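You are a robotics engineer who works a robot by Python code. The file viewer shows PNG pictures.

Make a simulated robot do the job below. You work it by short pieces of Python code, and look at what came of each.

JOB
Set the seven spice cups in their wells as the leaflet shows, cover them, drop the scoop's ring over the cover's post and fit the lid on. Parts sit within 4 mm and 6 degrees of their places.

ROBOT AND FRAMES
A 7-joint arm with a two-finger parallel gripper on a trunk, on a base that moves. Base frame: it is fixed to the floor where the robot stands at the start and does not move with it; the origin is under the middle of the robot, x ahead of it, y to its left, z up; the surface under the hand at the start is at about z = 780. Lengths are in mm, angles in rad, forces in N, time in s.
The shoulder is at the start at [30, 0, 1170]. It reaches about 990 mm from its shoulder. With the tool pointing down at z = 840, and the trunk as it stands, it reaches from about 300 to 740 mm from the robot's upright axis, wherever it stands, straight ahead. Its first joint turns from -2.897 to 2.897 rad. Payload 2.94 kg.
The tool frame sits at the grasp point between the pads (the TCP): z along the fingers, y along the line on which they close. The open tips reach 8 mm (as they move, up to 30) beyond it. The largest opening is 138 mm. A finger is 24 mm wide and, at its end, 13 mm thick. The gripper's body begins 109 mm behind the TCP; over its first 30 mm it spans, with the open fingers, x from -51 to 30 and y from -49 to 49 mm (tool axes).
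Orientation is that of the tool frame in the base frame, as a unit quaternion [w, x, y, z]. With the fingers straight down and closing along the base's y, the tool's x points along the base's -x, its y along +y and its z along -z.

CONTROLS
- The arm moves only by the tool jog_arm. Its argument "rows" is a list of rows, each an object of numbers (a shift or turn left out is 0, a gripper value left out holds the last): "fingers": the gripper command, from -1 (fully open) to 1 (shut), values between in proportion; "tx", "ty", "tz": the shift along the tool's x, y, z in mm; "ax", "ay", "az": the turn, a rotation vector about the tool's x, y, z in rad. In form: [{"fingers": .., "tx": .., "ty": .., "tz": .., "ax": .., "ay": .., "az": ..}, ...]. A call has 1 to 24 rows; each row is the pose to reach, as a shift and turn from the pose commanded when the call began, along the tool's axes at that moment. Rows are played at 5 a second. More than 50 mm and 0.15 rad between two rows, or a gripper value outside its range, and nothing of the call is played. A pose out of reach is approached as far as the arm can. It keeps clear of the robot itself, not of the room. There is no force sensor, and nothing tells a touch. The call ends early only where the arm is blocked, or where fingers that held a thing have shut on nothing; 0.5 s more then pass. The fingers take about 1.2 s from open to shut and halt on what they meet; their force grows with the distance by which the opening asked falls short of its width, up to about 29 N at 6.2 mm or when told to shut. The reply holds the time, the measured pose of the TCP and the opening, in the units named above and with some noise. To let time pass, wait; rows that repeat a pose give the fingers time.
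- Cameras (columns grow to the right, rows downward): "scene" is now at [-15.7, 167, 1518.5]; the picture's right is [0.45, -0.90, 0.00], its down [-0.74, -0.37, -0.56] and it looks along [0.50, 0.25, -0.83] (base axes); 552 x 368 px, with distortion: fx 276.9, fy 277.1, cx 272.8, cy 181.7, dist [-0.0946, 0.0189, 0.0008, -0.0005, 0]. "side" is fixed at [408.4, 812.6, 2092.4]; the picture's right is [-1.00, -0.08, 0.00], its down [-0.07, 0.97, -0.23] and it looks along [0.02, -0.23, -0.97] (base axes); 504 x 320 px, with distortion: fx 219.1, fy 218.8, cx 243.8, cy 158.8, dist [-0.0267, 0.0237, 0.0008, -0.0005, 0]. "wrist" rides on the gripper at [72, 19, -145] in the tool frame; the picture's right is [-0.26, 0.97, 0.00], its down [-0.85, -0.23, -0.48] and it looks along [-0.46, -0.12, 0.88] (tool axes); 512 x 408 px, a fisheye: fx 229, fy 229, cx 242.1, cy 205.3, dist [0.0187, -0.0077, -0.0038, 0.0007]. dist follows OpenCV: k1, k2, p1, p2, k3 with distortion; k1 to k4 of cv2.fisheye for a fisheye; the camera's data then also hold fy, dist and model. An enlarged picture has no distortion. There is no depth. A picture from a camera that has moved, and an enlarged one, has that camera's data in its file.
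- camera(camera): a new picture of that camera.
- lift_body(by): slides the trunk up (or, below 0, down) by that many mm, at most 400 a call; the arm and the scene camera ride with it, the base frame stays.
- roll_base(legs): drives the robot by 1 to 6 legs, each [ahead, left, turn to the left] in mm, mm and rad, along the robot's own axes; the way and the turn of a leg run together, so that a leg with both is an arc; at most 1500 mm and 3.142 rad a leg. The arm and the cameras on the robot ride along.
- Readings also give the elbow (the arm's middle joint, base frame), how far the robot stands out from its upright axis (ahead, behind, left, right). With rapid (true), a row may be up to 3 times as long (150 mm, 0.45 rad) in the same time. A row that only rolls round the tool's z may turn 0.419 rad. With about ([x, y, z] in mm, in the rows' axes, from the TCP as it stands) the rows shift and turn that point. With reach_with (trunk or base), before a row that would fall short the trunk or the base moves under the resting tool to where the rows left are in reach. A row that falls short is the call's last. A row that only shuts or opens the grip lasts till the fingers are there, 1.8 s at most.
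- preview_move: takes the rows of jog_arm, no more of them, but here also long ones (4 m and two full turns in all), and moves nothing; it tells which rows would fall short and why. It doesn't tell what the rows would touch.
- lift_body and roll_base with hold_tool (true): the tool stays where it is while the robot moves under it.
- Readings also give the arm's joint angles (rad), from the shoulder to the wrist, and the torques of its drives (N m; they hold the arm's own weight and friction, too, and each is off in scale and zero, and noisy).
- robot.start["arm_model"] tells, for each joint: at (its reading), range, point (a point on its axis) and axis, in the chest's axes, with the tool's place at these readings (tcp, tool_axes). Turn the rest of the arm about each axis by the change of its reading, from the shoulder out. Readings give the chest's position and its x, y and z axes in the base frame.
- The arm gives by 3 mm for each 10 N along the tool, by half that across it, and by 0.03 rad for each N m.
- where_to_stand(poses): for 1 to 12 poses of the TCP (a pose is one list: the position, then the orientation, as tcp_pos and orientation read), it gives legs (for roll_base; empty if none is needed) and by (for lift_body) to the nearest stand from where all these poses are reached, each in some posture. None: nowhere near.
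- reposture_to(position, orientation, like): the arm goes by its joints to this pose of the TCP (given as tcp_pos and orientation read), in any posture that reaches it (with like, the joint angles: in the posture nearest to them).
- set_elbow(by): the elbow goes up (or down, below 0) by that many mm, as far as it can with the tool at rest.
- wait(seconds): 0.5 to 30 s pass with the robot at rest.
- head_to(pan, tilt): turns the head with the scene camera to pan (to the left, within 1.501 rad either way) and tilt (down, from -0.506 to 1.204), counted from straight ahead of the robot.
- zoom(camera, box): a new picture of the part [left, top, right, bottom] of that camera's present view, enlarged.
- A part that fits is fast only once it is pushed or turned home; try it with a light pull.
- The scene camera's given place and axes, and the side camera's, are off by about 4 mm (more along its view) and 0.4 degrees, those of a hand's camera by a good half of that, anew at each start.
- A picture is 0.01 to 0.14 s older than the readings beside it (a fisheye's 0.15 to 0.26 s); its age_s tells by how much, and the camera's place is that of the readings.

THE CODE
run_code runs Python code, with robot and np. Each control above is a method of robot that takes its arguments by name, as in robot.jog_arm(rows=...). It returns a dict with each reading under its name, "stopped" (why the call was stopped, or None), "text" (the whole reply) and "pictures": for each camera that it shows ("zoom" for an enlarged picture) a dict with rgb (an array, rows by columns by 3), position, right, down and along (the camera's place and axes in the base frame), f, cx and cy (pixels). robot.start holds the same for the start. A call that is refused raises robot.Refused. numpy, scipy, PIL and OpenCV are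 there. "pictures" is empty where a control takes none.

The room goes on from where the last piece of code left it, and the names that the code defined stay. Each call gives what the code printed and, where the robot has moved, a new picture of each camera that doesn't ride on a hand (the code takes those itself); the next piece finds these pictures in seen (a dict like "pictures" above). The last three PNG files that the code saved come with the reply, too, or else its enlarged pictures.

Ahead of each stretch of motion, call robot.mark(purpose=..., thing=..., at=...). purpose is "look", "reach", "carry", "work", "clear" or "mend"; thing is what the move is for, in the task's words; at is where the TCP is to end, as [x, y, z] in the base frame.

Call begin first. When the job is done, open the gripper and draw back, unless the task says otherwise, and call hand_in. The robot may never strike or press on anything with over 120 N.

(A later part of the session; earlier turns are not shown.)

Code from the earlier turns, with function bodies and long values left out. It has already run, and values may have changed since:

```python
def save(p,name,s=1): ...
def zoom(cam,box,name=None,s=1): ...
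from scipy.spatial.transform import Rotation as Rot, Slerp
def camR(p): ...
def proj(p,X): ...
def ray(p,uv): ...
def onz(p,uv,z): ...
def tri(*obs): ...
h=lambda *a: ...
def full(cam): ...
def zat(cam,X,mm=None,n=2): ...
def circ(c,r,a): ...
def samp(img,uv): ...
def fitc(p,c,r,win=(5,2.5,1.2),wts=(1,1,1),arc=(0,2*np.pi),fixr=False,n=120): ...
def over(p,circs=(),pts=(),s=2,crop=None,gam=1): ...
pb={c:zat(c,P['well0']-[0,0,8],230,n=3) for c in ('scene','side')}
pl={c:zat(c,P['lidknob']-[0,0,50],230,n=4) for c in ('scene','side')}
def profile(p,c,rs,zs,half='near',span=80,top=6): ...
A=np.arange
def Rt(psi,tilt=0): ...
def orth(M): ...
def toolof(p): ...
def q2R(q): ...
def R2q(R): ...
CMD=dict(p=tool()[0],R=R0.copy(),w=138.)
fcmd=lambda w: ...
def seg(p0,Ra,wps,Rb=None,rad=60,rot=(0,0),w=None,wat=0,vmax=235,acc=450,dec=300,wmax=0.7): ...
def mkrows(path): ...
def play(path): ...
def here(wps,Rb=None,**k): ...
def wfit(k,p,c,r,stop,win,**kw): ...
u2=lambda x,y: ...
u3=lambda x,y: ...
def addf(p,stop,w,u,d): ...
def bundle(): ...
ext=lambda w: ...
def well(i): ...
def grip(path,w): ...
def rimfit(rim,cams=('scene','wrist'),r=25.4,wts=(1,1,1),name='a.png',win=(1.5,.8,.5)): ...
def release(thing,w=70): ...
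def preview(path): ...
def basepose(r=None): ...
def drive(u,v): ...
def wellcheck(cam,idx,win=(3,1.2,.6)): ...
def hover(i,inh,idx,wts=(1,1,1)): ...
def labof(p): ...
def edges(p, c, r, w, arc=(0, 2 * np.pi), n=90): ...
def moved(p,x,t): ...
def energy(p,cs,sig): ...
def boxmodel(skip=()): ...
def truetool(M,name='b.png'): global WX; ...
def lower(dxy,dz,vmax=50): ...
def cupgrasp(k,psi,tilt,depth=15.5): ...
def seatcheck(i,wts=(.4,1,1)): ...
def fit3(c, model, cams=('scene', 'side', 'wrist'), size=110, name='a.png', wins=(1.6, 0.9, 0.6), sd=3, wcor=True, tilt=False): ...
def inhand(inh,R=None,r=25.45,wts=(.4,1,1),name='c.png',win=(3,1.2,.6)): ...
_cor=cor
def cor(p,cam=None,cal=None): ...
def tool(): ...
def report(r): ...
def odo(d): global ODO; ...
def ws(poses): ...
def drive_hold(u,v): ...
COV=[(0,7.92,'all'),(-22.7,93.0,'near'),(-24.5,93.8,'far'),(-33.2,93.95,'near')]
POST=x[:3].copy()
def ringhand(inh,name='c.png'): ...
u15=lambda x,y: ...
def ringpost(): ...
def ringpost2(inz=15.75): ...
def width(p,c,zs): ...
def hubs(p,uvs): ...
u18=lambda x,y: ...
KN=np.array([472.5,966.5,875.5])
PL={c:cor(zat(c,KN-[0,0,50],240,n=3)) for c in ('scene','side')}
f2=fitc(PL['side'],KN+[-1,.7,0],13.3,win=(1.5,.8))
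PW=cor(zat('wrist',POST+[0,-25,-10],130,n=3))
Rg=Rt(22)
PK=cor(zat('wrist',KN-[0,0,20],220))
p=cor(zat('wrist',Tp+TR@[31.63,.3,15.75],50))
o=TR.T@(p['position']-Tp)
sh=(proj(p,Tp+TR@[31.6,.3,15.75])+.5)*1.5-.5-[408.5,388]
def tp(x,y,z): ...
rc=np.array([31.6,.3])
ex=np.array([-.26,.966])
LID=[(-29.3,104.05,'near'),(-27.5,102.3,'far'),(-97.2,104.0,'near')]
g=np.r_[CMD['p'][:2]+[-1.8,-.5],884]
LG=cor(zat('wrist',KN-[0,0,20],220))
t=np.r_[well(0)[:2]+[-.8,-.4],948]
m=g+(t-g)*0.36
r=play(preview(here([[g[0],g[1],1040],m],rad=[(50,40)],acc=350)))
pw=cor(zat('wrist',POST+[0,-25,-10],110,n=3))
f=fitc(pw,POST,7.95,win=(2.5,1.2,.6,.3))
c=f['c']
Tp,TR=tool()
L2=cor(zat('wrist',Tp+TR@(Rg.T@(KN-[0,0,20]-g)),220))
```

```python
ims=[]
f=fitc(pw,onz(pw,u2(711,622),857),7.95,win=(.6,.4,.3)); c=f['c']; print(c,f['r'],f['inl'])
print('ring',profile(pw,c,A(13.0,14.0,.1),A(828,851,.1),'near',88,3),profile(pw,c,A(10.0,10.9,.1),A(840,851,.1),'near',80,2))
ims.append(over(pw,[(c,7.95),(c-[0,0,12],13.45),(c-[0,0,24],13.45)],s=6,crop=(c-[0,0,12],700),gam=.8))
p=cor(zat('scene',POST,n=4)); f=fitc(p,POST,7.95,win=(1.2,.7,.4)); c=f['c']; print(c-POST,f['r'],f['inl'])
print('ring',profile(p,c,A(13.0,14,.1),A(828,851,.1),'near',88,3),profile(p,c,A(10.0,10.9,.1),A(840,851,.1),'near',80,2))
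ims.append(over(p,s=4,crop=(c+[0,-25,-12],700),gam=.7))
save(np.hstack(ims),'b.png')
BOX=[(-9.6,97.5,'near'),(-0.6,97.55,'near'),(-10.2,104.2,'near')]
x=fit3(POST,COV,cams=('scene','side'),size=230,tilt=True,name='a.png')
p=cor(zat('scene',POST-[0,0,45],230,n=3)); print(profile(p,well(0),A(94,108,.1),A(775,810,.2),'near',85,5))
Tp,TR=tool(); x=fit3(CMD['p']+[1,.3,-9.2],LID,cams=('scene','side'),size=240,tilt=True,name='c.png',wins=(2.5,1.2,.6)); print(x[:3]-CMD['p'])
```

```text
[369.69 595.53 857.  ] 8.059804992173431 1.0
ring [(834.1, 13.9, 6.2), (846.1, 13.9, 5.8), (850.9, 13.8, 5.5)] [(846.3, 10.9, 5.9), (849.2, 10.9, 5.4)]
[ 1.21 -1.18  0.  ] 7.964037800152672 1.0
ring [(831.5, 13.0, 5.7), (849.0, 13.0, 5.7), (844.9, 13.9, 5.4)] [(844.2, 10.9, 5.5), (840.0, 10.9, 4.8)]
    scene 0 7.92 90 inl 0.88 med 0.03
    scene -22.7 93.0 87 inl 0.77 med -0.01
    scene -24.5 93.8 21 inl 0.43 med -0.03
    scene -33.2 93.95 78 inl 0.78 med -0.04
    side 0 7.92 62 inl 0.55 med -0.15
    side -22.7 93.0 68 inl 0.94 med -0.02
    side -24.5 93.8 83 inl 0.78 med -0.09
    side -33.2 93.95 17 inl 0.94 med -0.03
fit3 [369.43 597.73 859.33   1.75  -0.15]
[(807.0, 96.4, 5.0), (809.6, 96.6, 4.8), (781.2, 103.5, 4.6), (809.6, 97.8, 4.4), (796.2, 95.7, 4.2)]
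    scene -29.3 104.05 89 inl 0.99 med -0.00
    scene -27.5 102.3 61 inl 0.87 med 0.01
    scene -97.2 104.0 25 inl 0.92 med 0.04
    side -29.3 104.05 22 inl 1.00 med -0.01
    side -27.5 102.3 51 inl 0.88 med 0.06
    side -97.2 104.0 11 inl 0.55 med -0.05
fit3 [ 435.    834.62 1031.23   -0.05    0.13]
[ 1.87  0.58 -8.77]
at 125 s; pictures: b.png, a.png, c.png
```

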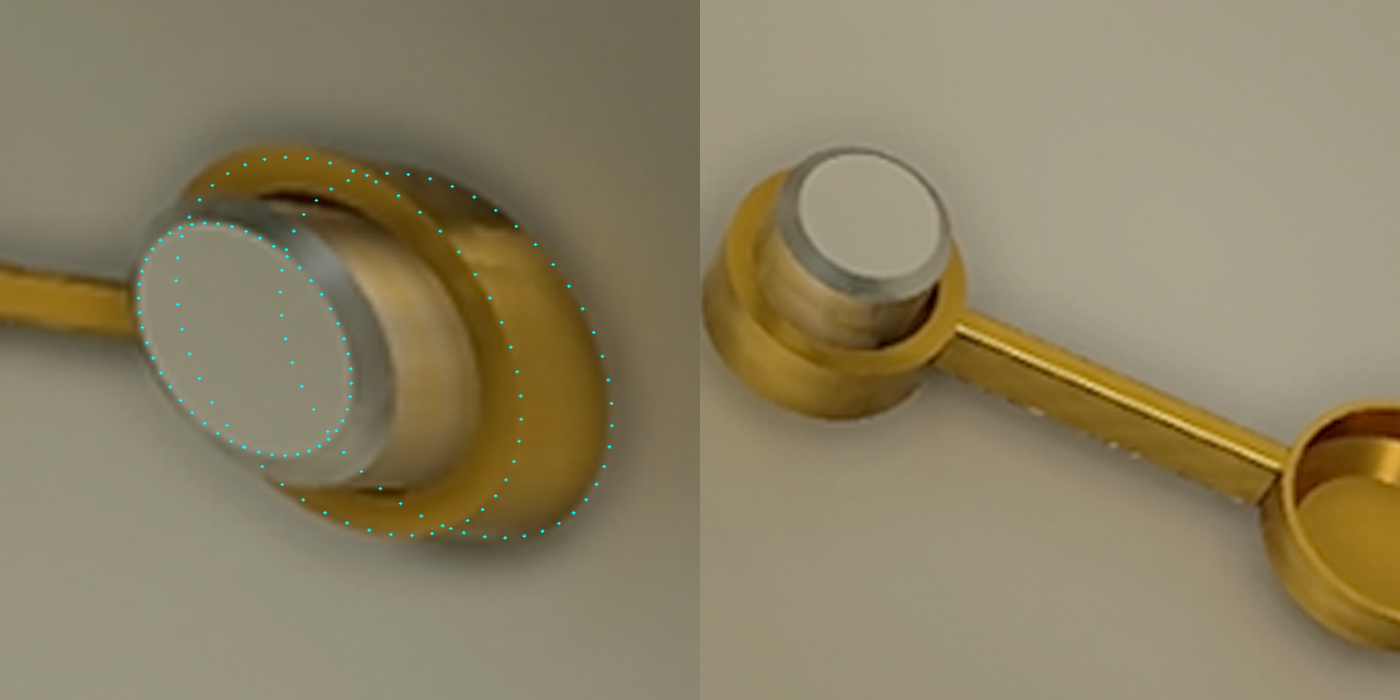

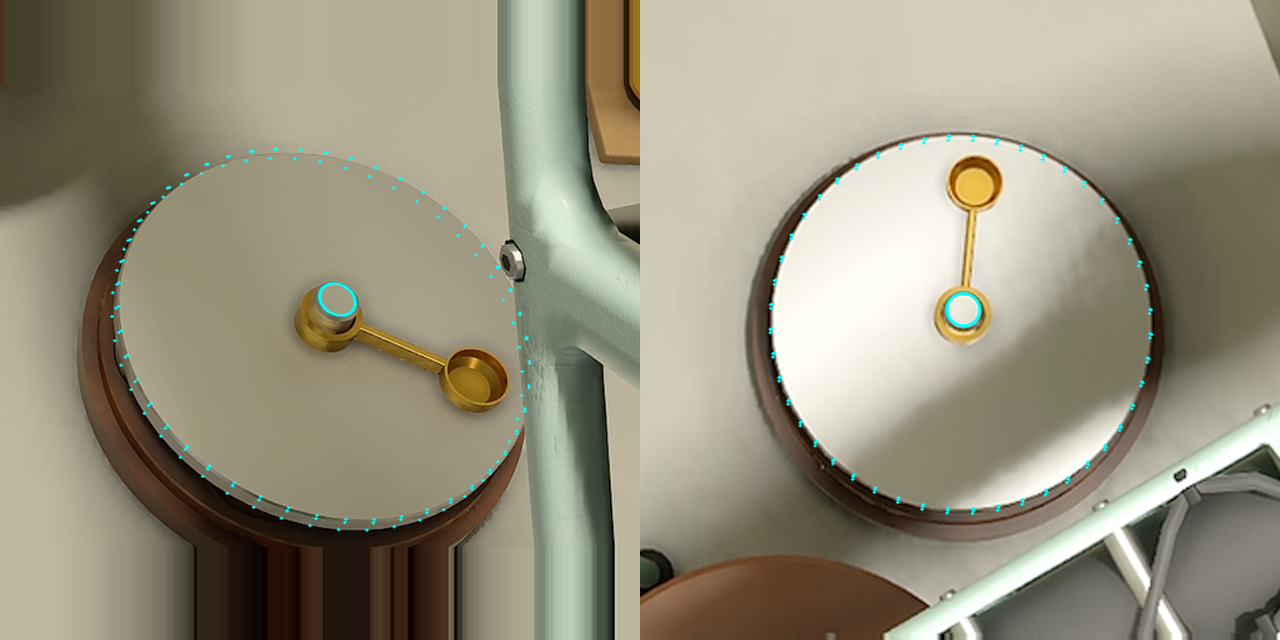

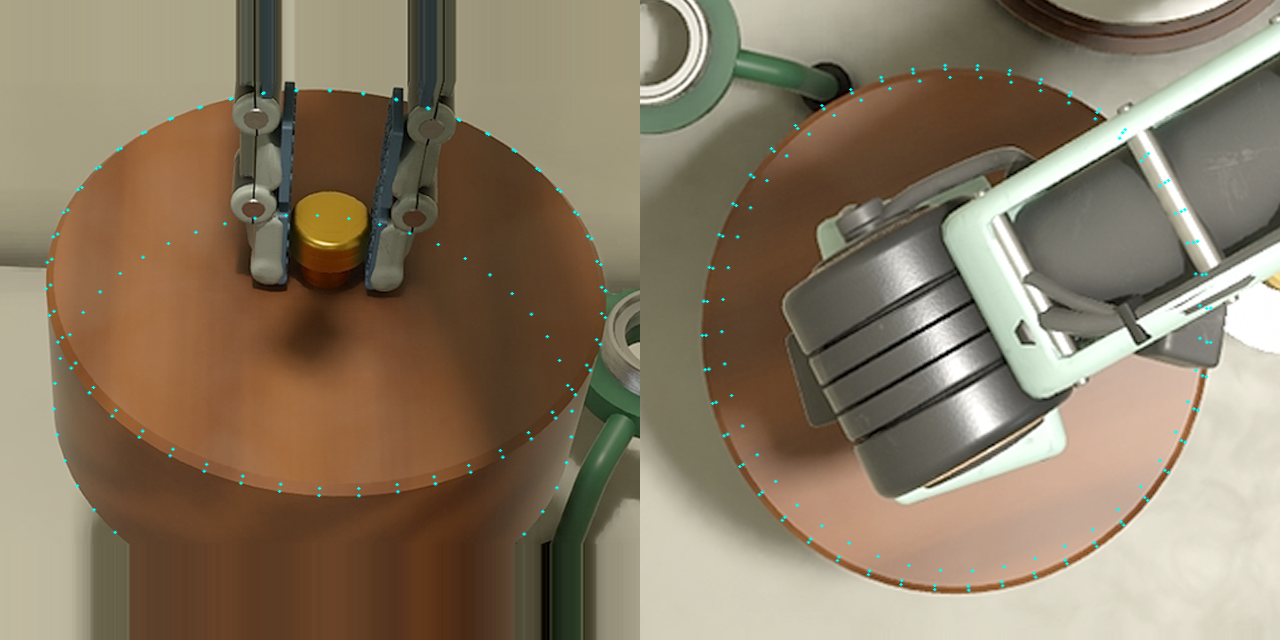

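```python
# base's outline as first measured, with the calibrated start pictures
p0_=_cor(pb['scene']); print(profile(p0_,well(0),A(94,108,.1),A(775,810,.2),'near',85,5))
ps_=cor(zat('side',well(0),230,n=3))
for pp in (_cor(pb['side']),ps_):
    f=fitc(pp,np.r_[well(0)[:2],796.5],104.2,win=(1.5,.8),wts=(.2,1,1),arc=(np.radians(170),np.radians(370)),fixr=True); print('side base',f['c']-well(0),f['inl'])
p=cor(zat('scene',POST-[0,0,50],250,n=3))
for pp in (p0_,p):
    f=fitc(pp,np.r_[well(0)[:2],778.5],104,win=(2.5,1.2,.7),wts=(.3,1,1),arc=(np.radians(120),np.radians(255)) if pp is p else (np.radians(150),np.radians(300)),fixr=True); print('scene base',f['c']-well(0),f['inl'])
save(over(p,[(f['c'],104)],s=3,gam=.6),'b.png')
odo([1.5,-0.9]); CMD['p']+=[1.5,-.9,0]
x=fit3(POST,COV,cams=('scene','side'),size=230,tilt=True,name='a.png',wins=(.9,.6,.5))
xl=fit3(CMD['p']+[1,.3,-9.2],LID,cams=('scene','side'),size=240,tilt=True,name='c.png',wins=(2,1.2,.6)); print(xl[:3]-CMD['p'])
```

```text
[(806.8, 97.1, 7.8), (798.0, 104.2, 6.7), (797.4, 96.9, 6.5), (776.6, 103.5, 6.4), (802.0, 99.8, 5.8)]
side base [-0.06 -0.26 -9.24] 1.0
side base [-0.22 -0.27 -9.24] 0.9416666666666667
scene base [  0.81   1.01 -27.24] 0.7916666666666666
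scene base [  1.35  -0.89 -27.24] 0.9166666666666666
    scene 0 7.92 88 inl 0.57 med 0.07
    scene -22.7 93.0 90 inl 0.88 med 0.05
    scene -24.5 93.8 64 inl 0.67 med -0.05
    scene -33.2 93.95 88 inl 0.98 med 0.00
    side 0 7.92 87 inl 0.93 med 0.03
    side -22.7 93.0 62 inl 0.85 med -0.14
    side -24.5 93.8 79 inl 0.92 med -0.13
    side -33.2 93.95 24 inl 0.96 med -0.08
fit3 [369.18 598.24 856.87   0.23  -0.06]
    scene -29.3 104.05 89 inl 1.00 med -0.01
    scene -27.5 102.3 64 inl 0.83 med -0.03
    scene -97.2 104.0 24 inl 1.00 med -0.09
    side -29.3 104.05 28 inl 0.61 med 0.04
    side -27.5 102.3 25 inl 0.80 med 0.03
    side -97.2 104.0 22 inl 0.45 med 0.15
fit3 [ 433.22  835.37 1031.59   -0.06    0.18]
[ 0.09  1.32 -8.41]
at 125 s; pictures: b.png, a.png, c.png
```

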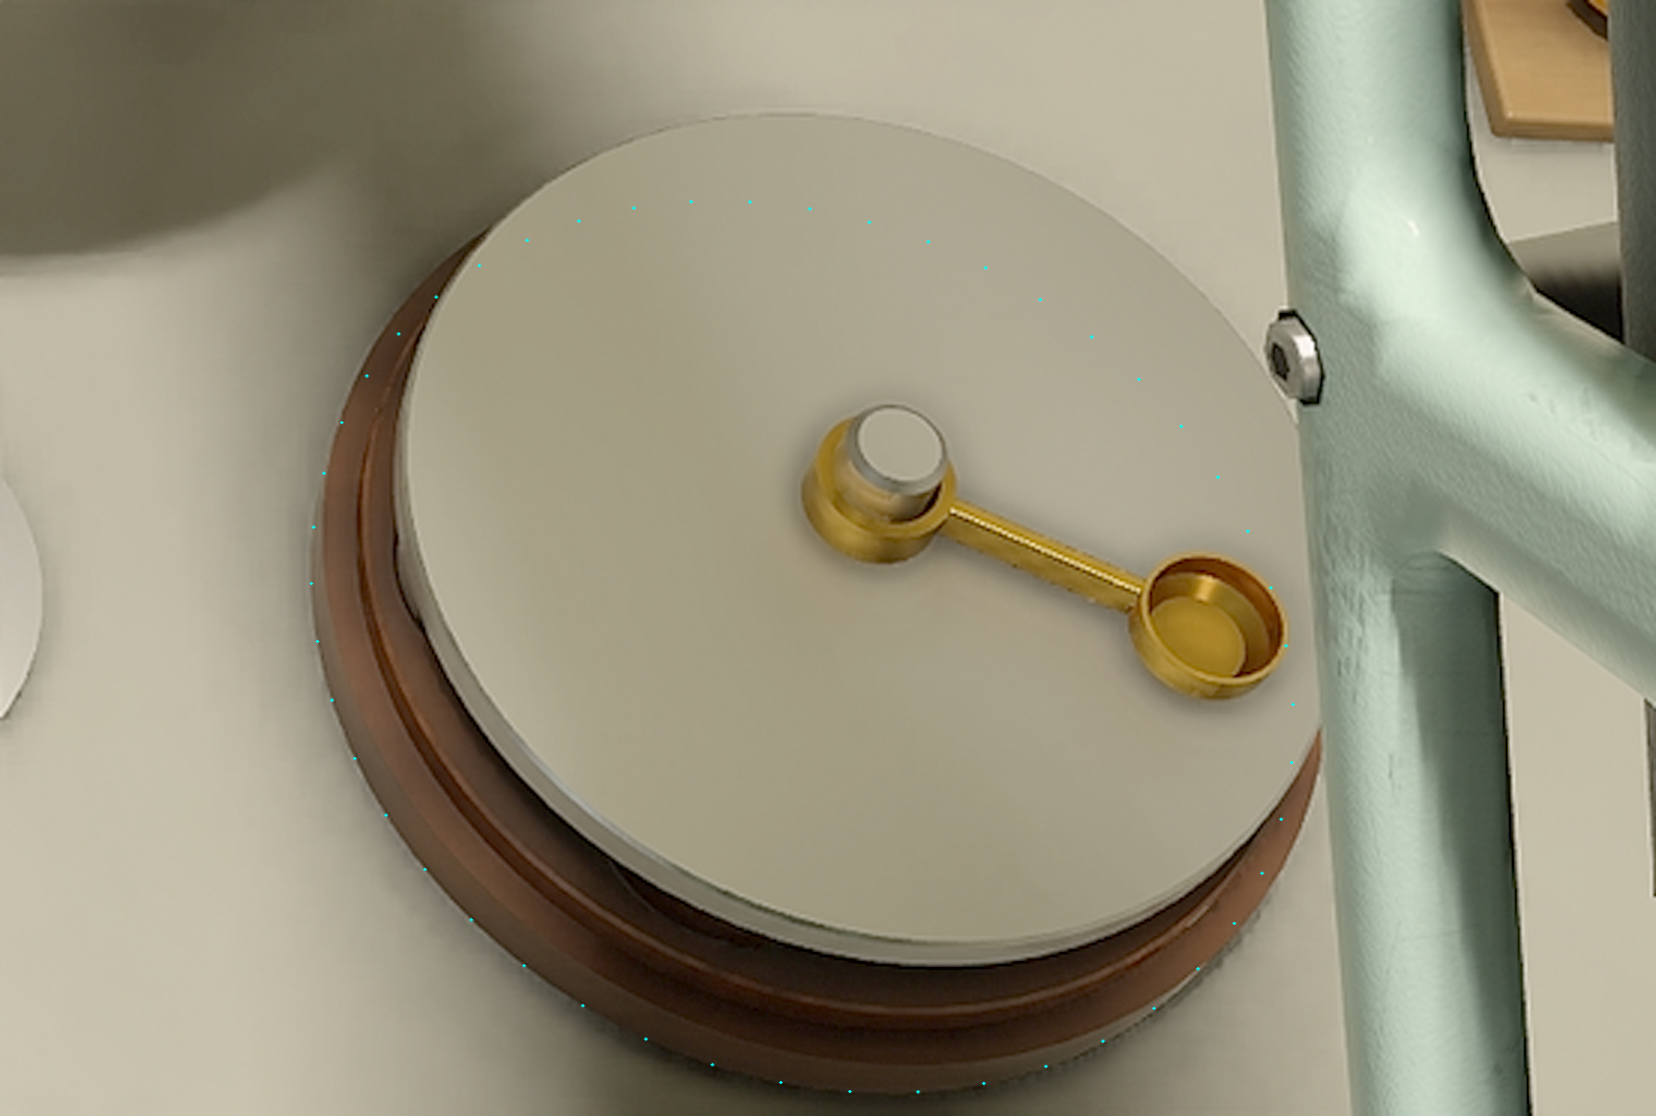

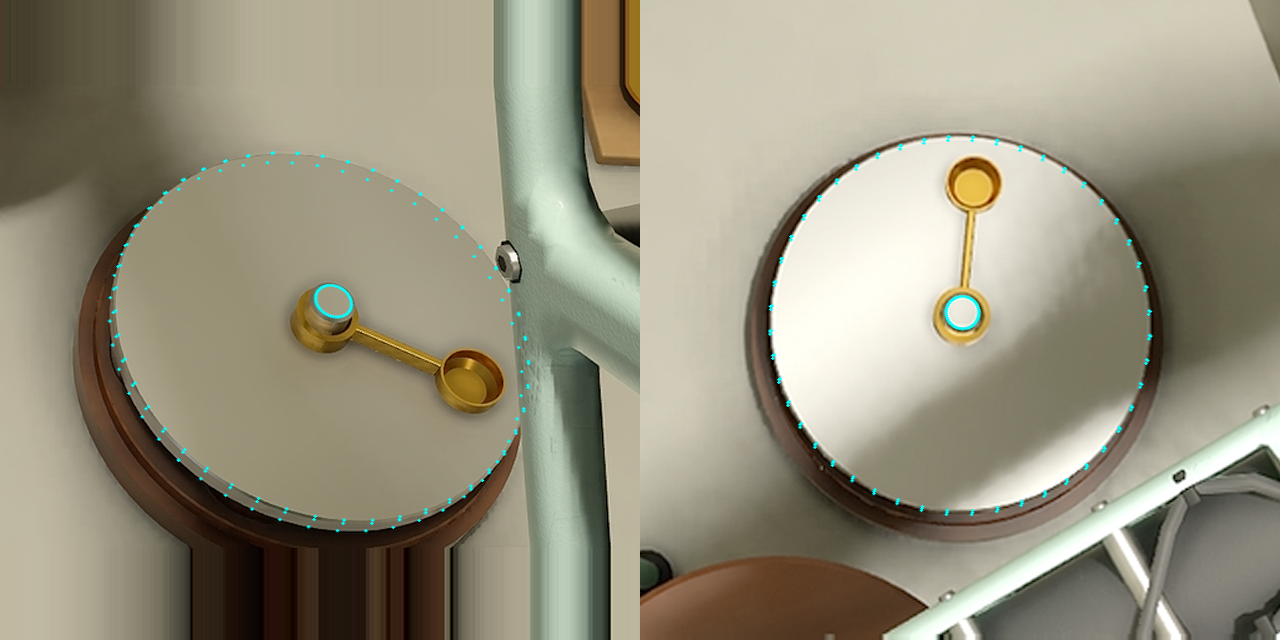

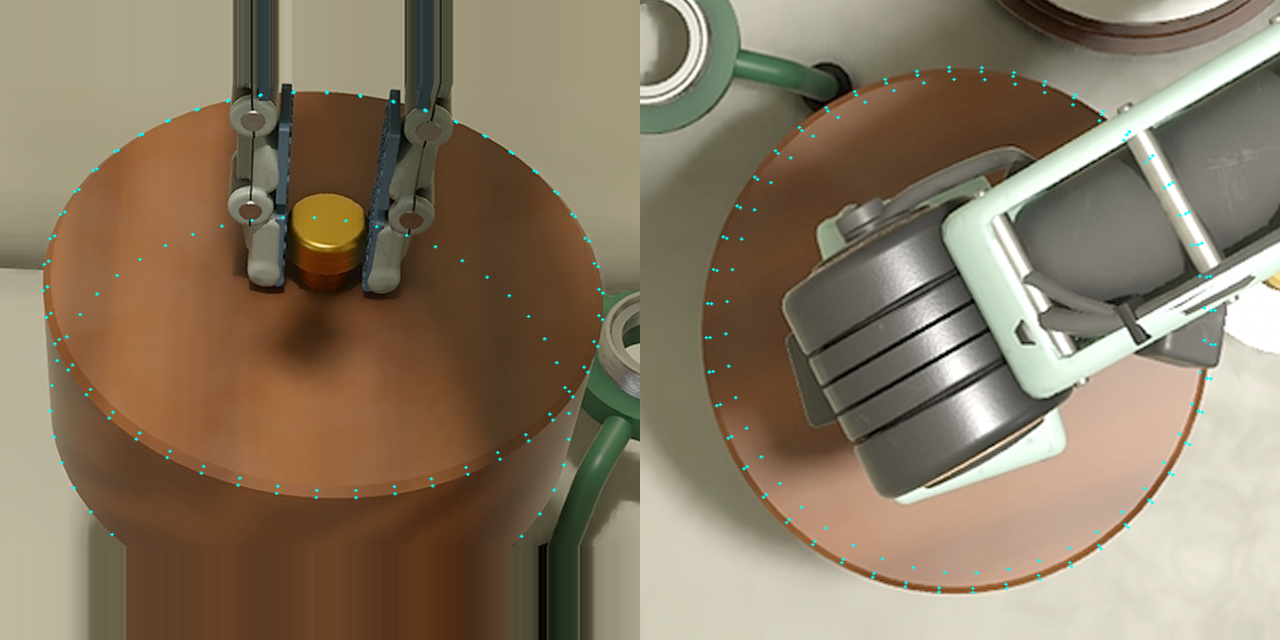

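```python
BX=np.array([369.2,598.5])
t=np.r_[BX-[.4,1.1],947]
r=play(preview(here([[t[0],t[1],1040],t],rad=[(65,55)],acc=350,dec=250)))
def lidfit(off=(.4,1.1,-8.6),wins=(2,1.2,.6)):
    x=fit3(CMD['p']+off,LID,cams=('scene','side'),size=240,tilt=True,name='a.png',wins=wins)
    b=x[:3]+Rot.from_rotvec(np.radians([x[3],x[4],0])).apply([0,0,-97.2]); print('lid foot',b,'to box',BX-b[:2]); return x,b
xl,b=lidfit()
p=cor(zat('scene',POST-[0,0,10],290,n=3))
f=fitc(p,np.r_[BX,778.5],104,win=(2,1.2,.7),wts=(.3,1,1),arc=(np.radians(120),np.radians(255)),fixr=True); print('scene base',f['c'][:2]-BX,f['inl'])
save(over(p,[(b,104),(f['c'],104)],s=2.5,gam=.6),'b.png')
```

```text
11 every row is in reach
t 127.4 stop None cmd [368.8 597.4 947. ] err [-1.32  1.93  0.3 ] [-2.52  2.07 -0.42] rot [ 0.14  0.03 -0.28] w 29.9
   q [-0.46  0.38 -0.21  2.18  0.14  0.59 -0.24] tq [ -0.2  -14.61   0.08  -8.69  -0.29   0.23  -0.24] chest [-32.5, 494.4, 1169.9]
    scene -29.3 104.05 90 inl 0.93 med -0.00
    scene -27.5 102.3 40 inl 0.12 med 0.48
    scene -97.2 104.0 53 inl 0.77 med 0.15
    side -29.3 104.05 86 inl 0.86 med -0.05
    side -27.5 102.3 12 inl 0.58 med -0.10
    side -97.2 104.0 74 inl 0.84 med -0.05
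fit3 [369.52 598.65 937.28   0.09   0.11]
lid foot [369.34 598.81 840.08] to box [-0.14 -0.31]
scene base [-0.18  0.06] 0.875
at 127 s; pictures: scene, side, a.png, b.png
```

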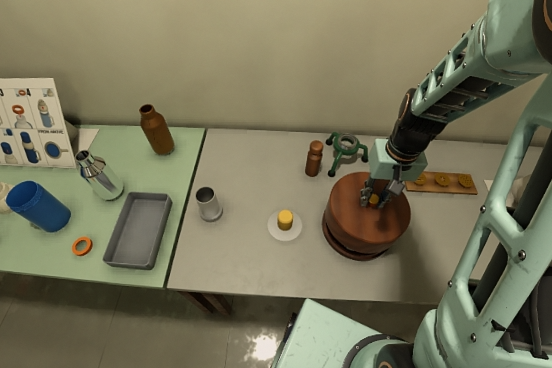

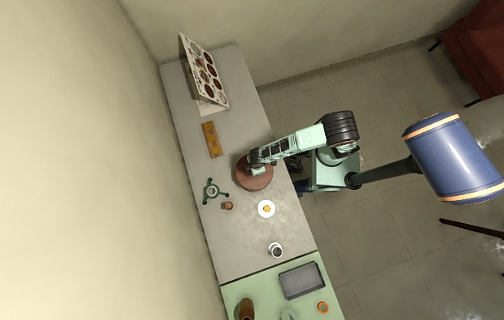

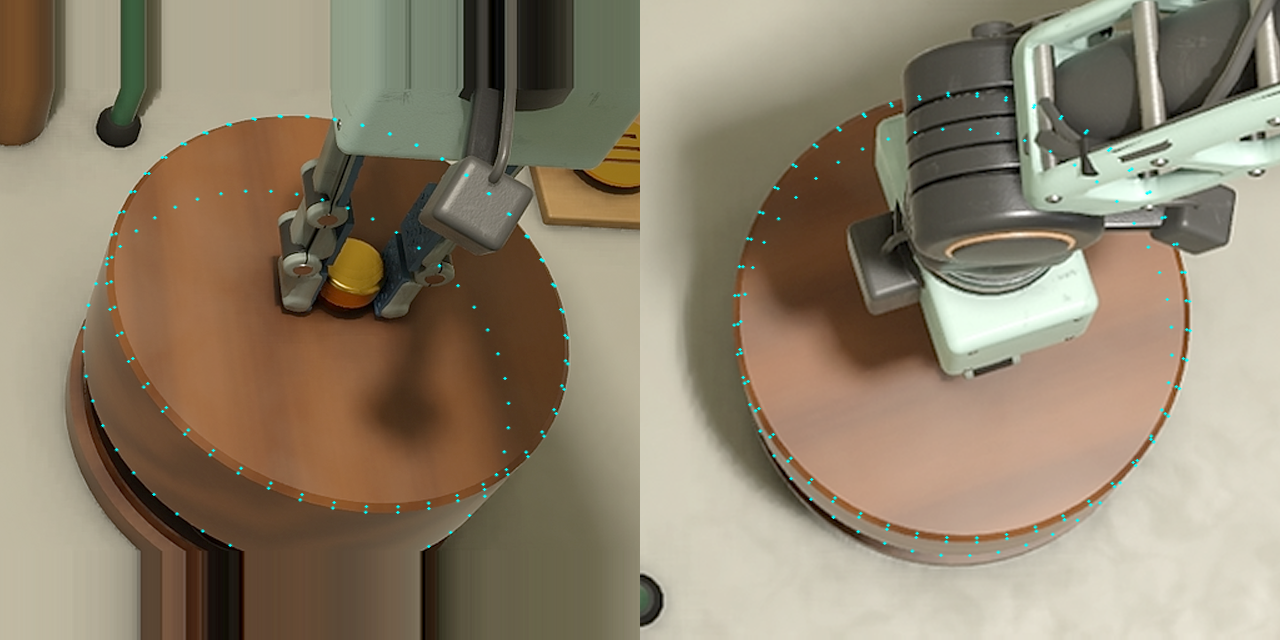

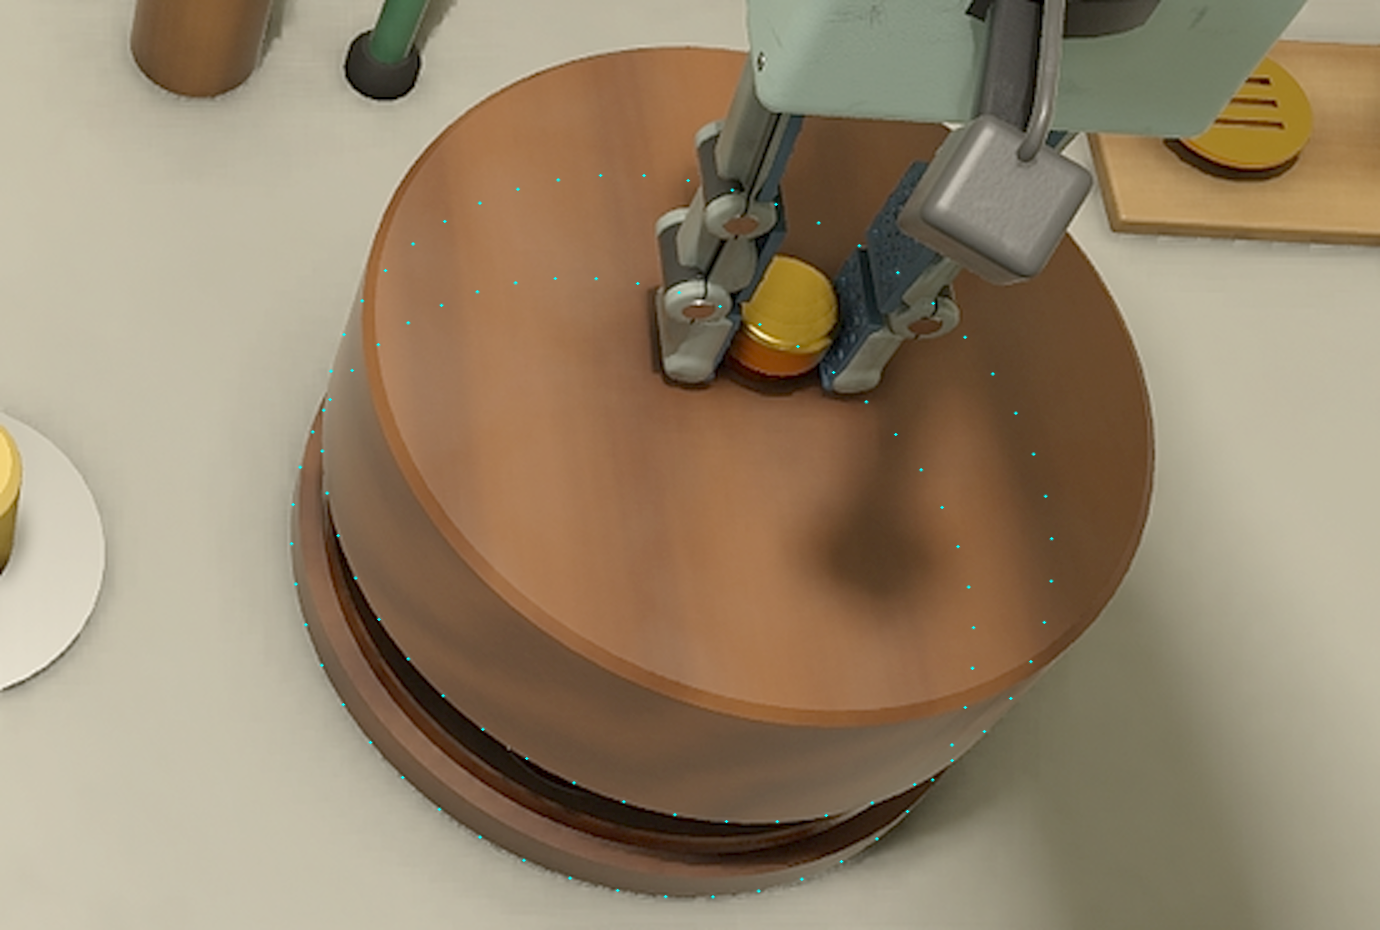

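```python
r=lower([-.2,-.3],-42.5,vmax=35)
xl,b=lidfit((.6,1.2,-9.6),(3,1.5,.6))
p=cor(zat('scene',POST-[0,0,25],260,n=3)); save(over(p,s=2.5,gam=.6),'b.png')
```

```text
t 129.2 stop None cmd [368.6 597.1 904.5] err [-1.42  2.73  1.  ] [-2.67  2.47  1.54] rot [-0.    0.13 -0.15] w 29.9
   q [-0.45  0.49 -0.21  2.19  0.21  0.48 -0.3 ] tq [  0.48 -15.22   0.36  -6.98  -0.07   0.    -0.36] chest [-32.6, 494.4, 1169.9]
    scene -29.3 104.05 90 inl 0.84 med 0.02
    scene -27.5 102.3 46 inl 0.43 med 0.13
    scene -97.2 104.0 24 inl 0.71 med 0.02
    side -29.3 104.05 89 inl 0.90 med -0.04
    side -97.2 104.0 68 inl 0.74 med 0.09
fit3 [369.35 598.8  894.24   0.58  -0.09]
lid foot [369.5  599.78 797.04] to box [-0.3  -1.28]
at 129 s; pictures: scene, side, a.png, b.png
```

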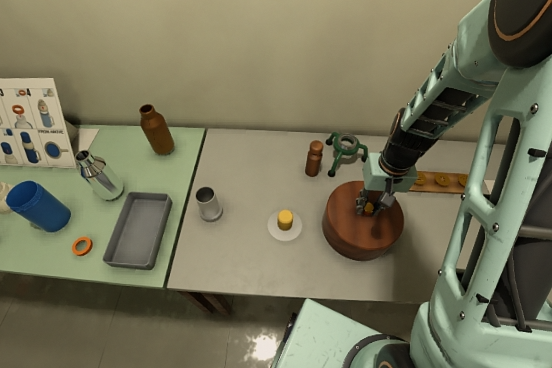

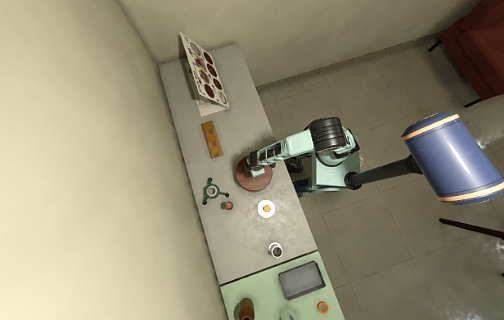

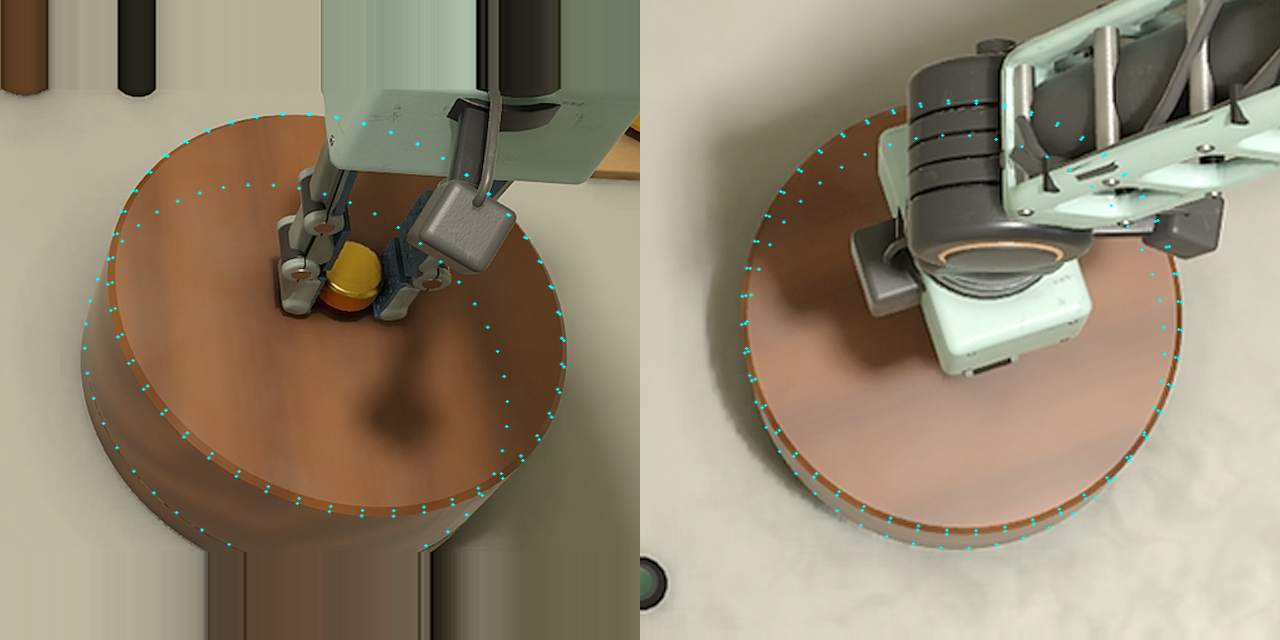

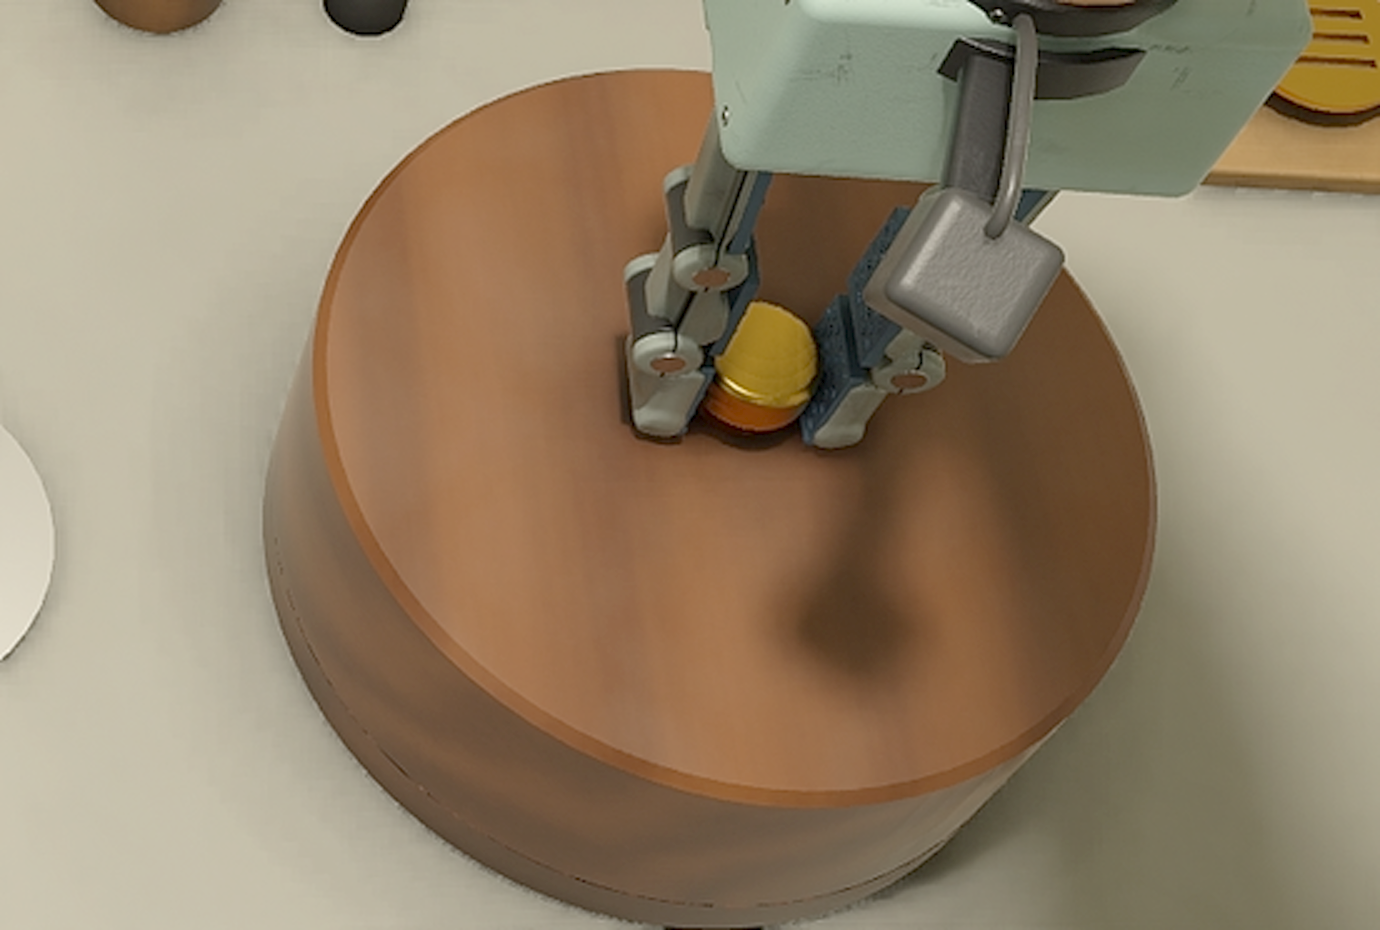

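```python
robot.mark(purpose='work',thing='lid',at=(CMD['p']-[0,0,1]).tolist())
z0=CMD['p'][2]; seam=np.r_[BX+104*np.array([-1,.1]),797]
def seamshot(): return over(cor(zat('scene',seam,n=3)),s=3.5,crop=(seam,640),gam=.6)
ims=[seamshot()]
r=lower([0,0],-12,vmax=18); ims.append(seamshot())
r=lower([0,0],15,vmax=22); ims.append(seamshot())
save(np.hstack(ims),'a.png')
```

```text
t 130.4 stop None cmd [368.6 597.1 892.5] err [-1.42  1.63  8.  ] [-2.93  2.76  7.82] rot [ 0.1  -0.16 -0.27] w 29.3
   q [-0.45  0.5  -0.2   2.19  0.21  0.47 -0.3 ] tq [ 0.55 -6.93  0.68 -3.06 -0.17 -0.69 -0.37] chest [-34.6, 494.1, 1169.0]
t 131.5 stop None cmd [368.6 597.1 907.5] err [-1.32  1.33 -1.5 ] [-3.12  2.12  2.33] rot [ 0.11  0.07 -0.17] w 29.3
   q [-0.45  0.48 -0.21  2.19  0.21  0.49 -0.3 ] tq [ -0.17 -14.72  -0.09  -7.45  -0.28   0.13  -0.22] chest [-32.4, 494.9, 1169.1]
at 132 s; pictures: scene, side, a.png
```

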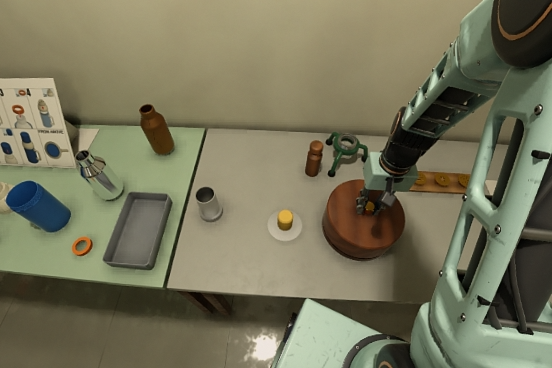

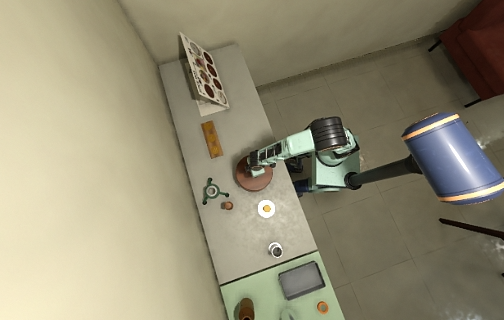

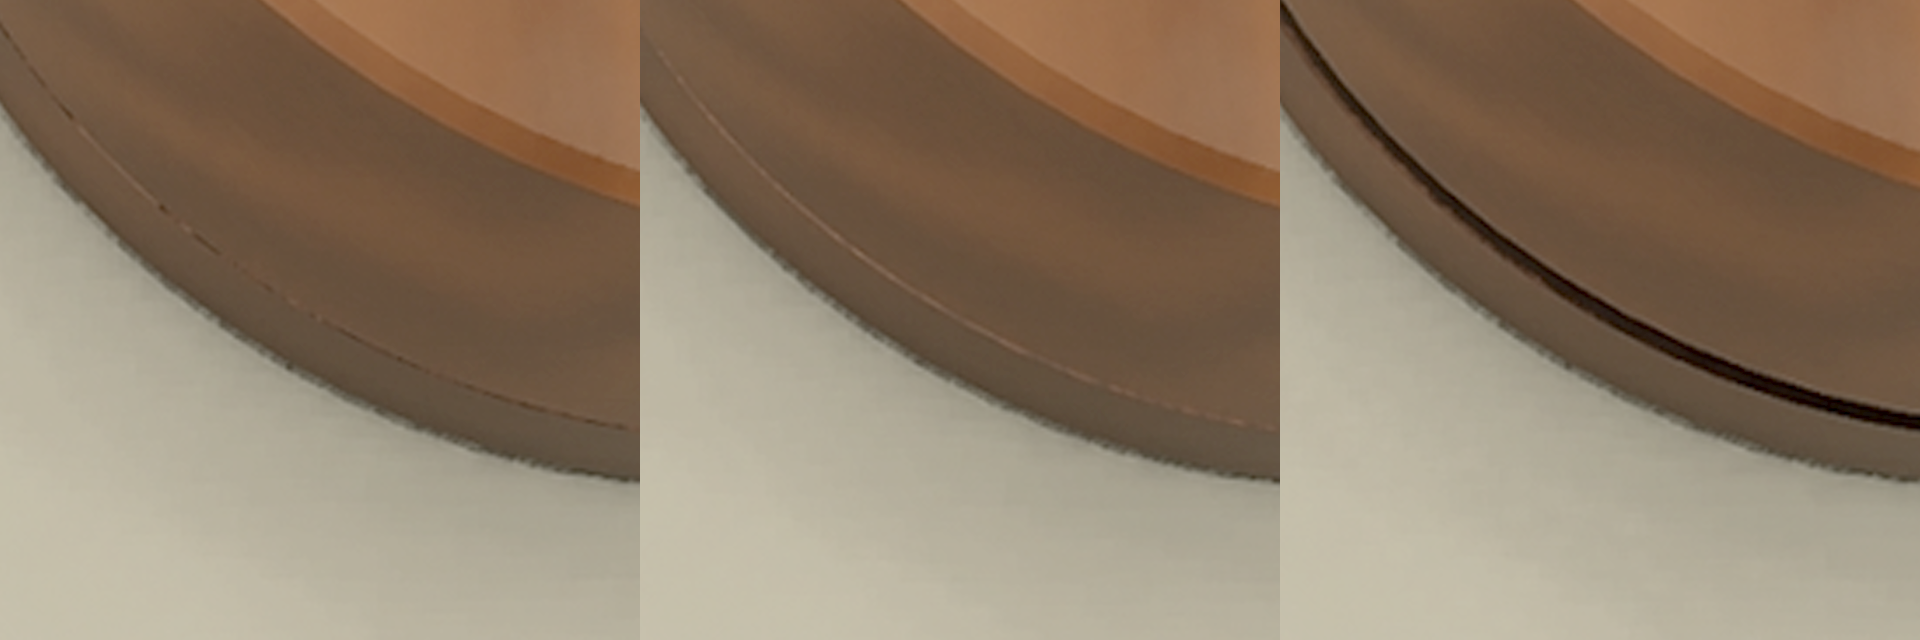

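```python
r=lower([0,0],15,vmax=35)
xl,b=lidfit((.6,1.3,-6),(3,1.5,.6))
assert np.linalg.norm(BX-xl[:2])<1.2 and np.abs(xl[3:]).max()<1
zs=CMD['p'][2]-(b[2]-796.3); print('neutral',zs)
r=lower([0,0],zs-14.5-CMD['p'][2],vmax=25)
ims=[seamshot()]; save(ims[0],'b.png')
```

```text
t 132.4 stop None cmd [368.6 597.1 922.5] err [-3.02  0.73  1.7 ] [-3.2   1.01  0.72] rot [-0.02 -0.02 -0.16] w 29.3
   q [-0.46  0.44 -0.22  2.19  0.19  0.53 -0.28] tq [ -0.37 -14.18  -0.09  -7.67  -0.28   0.14  -0.23] chest [-32.4, 494.9, 1169.1]
    scene -29.3 104.05 90 inl 0.99 med -0.01
    scene -27.5 102.3 44 inl 0.41 med 0.11
    scene -97.2 104.0 49 inl 0.65 med 0.14
    side -29.3 104.05 65 inl 0.66 med 0.04
    side -27.5 102.3 11 inl 0.64 med 0.07
    side -97.2 104.0 64 inl 0.75 med -0.05
fit3 [368.04 598.45 917.59   0.28  -0.04]
lid foot [368.12 598.92 820.39] to box [ 1.08 -0.42]
neutral 898.406878967172
t 134.4 stop None cmd [368.6  597.1  883.91] err [-1.92  1.73 17.49] [-3.89  2.55 16.36] rot [ 0.01 -0.05 -0.35] w 29.3
   q [-0.44  0.51 -0.19  2.18  0.21  0.47 -0.3 ] tq [ 0.81  1.83  1.25 -1.14  0.   -1.61 -0.29] chest [-35.8, 493.7, 1170.0]
at 134 s; pictures: scene, side, a.png, b.png
```

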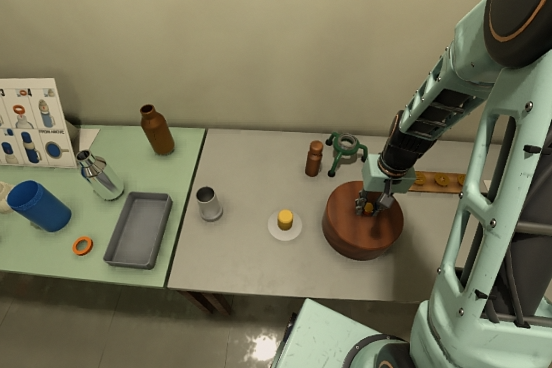

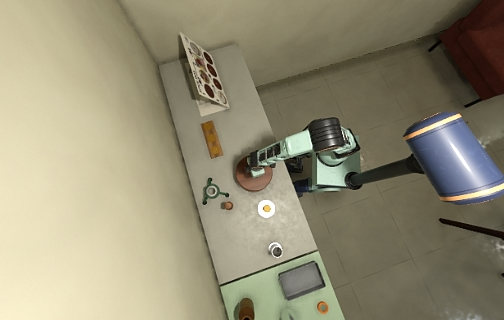

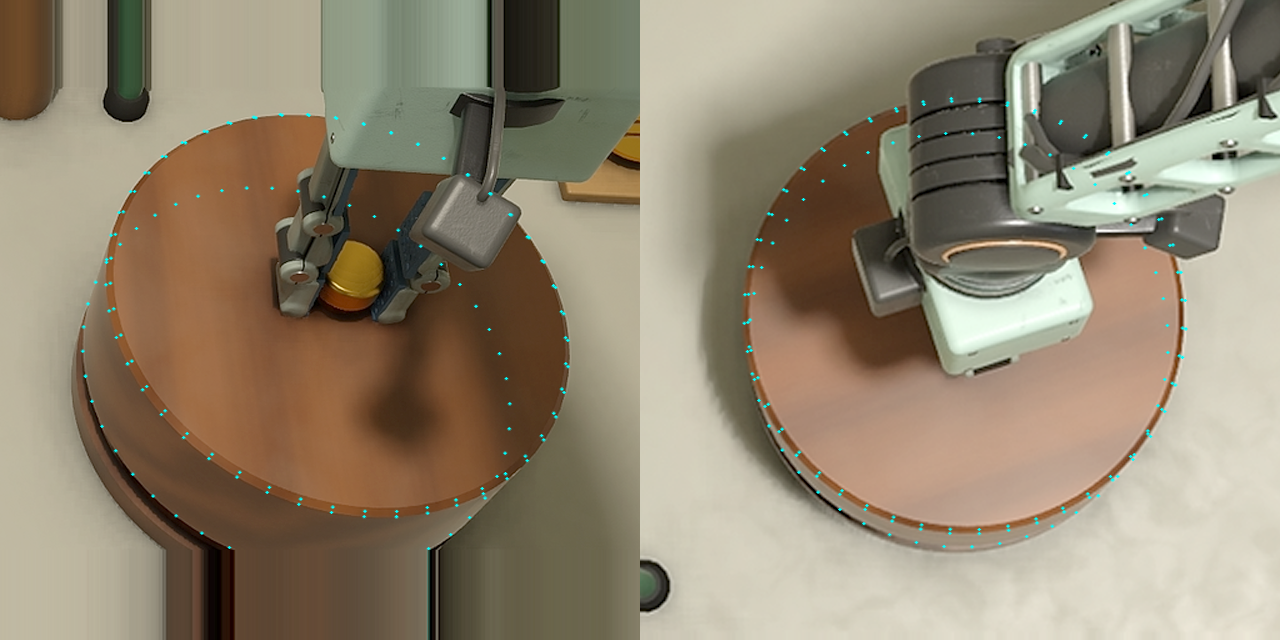

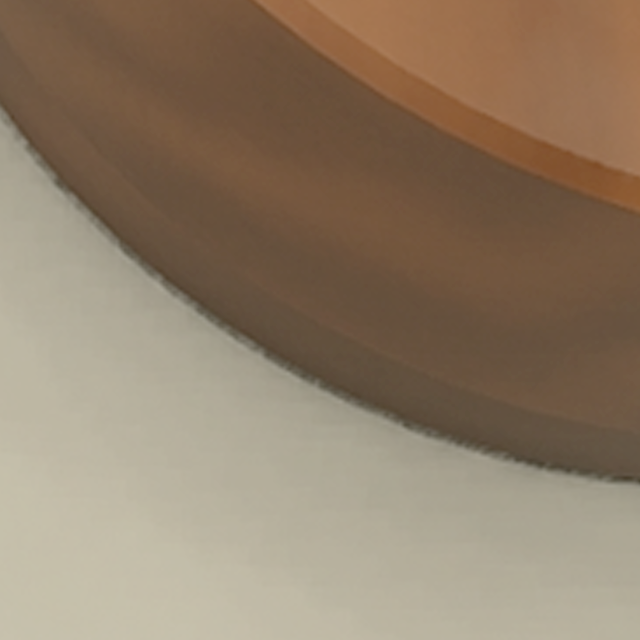

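```python
r=lower([0,0],901.7-CMD['p'][2],vmax=20)
ims.append(seamshot()); save(np.hstack(ims),'b.png')
xl,b=lidfit((-.3,1.3,-5),(2,1.2,.6))
```

```text
t 135.7 stop None cmd [368.6 597.1 901.7] err [-1.32  0.63  0.3 ] [-3.31  2.6  -0.49] rot [ 0.01  0.15 -0.22] w 29.3
   q [-0.44  0.5  -0.2   2.19  0.21  0.48 -0.3 ] tq [  0.49 -15.55   0.14  -7.45  -0.18   0.07  -0.34] chest [-32.7, 494.8, 1168.9]
    scene -29.3 104.05 90 inl 0.86 med 0.03
    scene -27.5 102.3 43 inl 0.42 med 0.22
    side -29.3 104.05 88 inl 0.93 med 0.06
    side -97.2 104.0 46 inl 0.78 med -0.05
fit3 [368.56 598.93 895.14  -0.27  -0.06]
lid foot [368.66 598.47 797.94] to box [0.54 0.03]
at 136 s; pictures: scene, side, b.png, a.png
```

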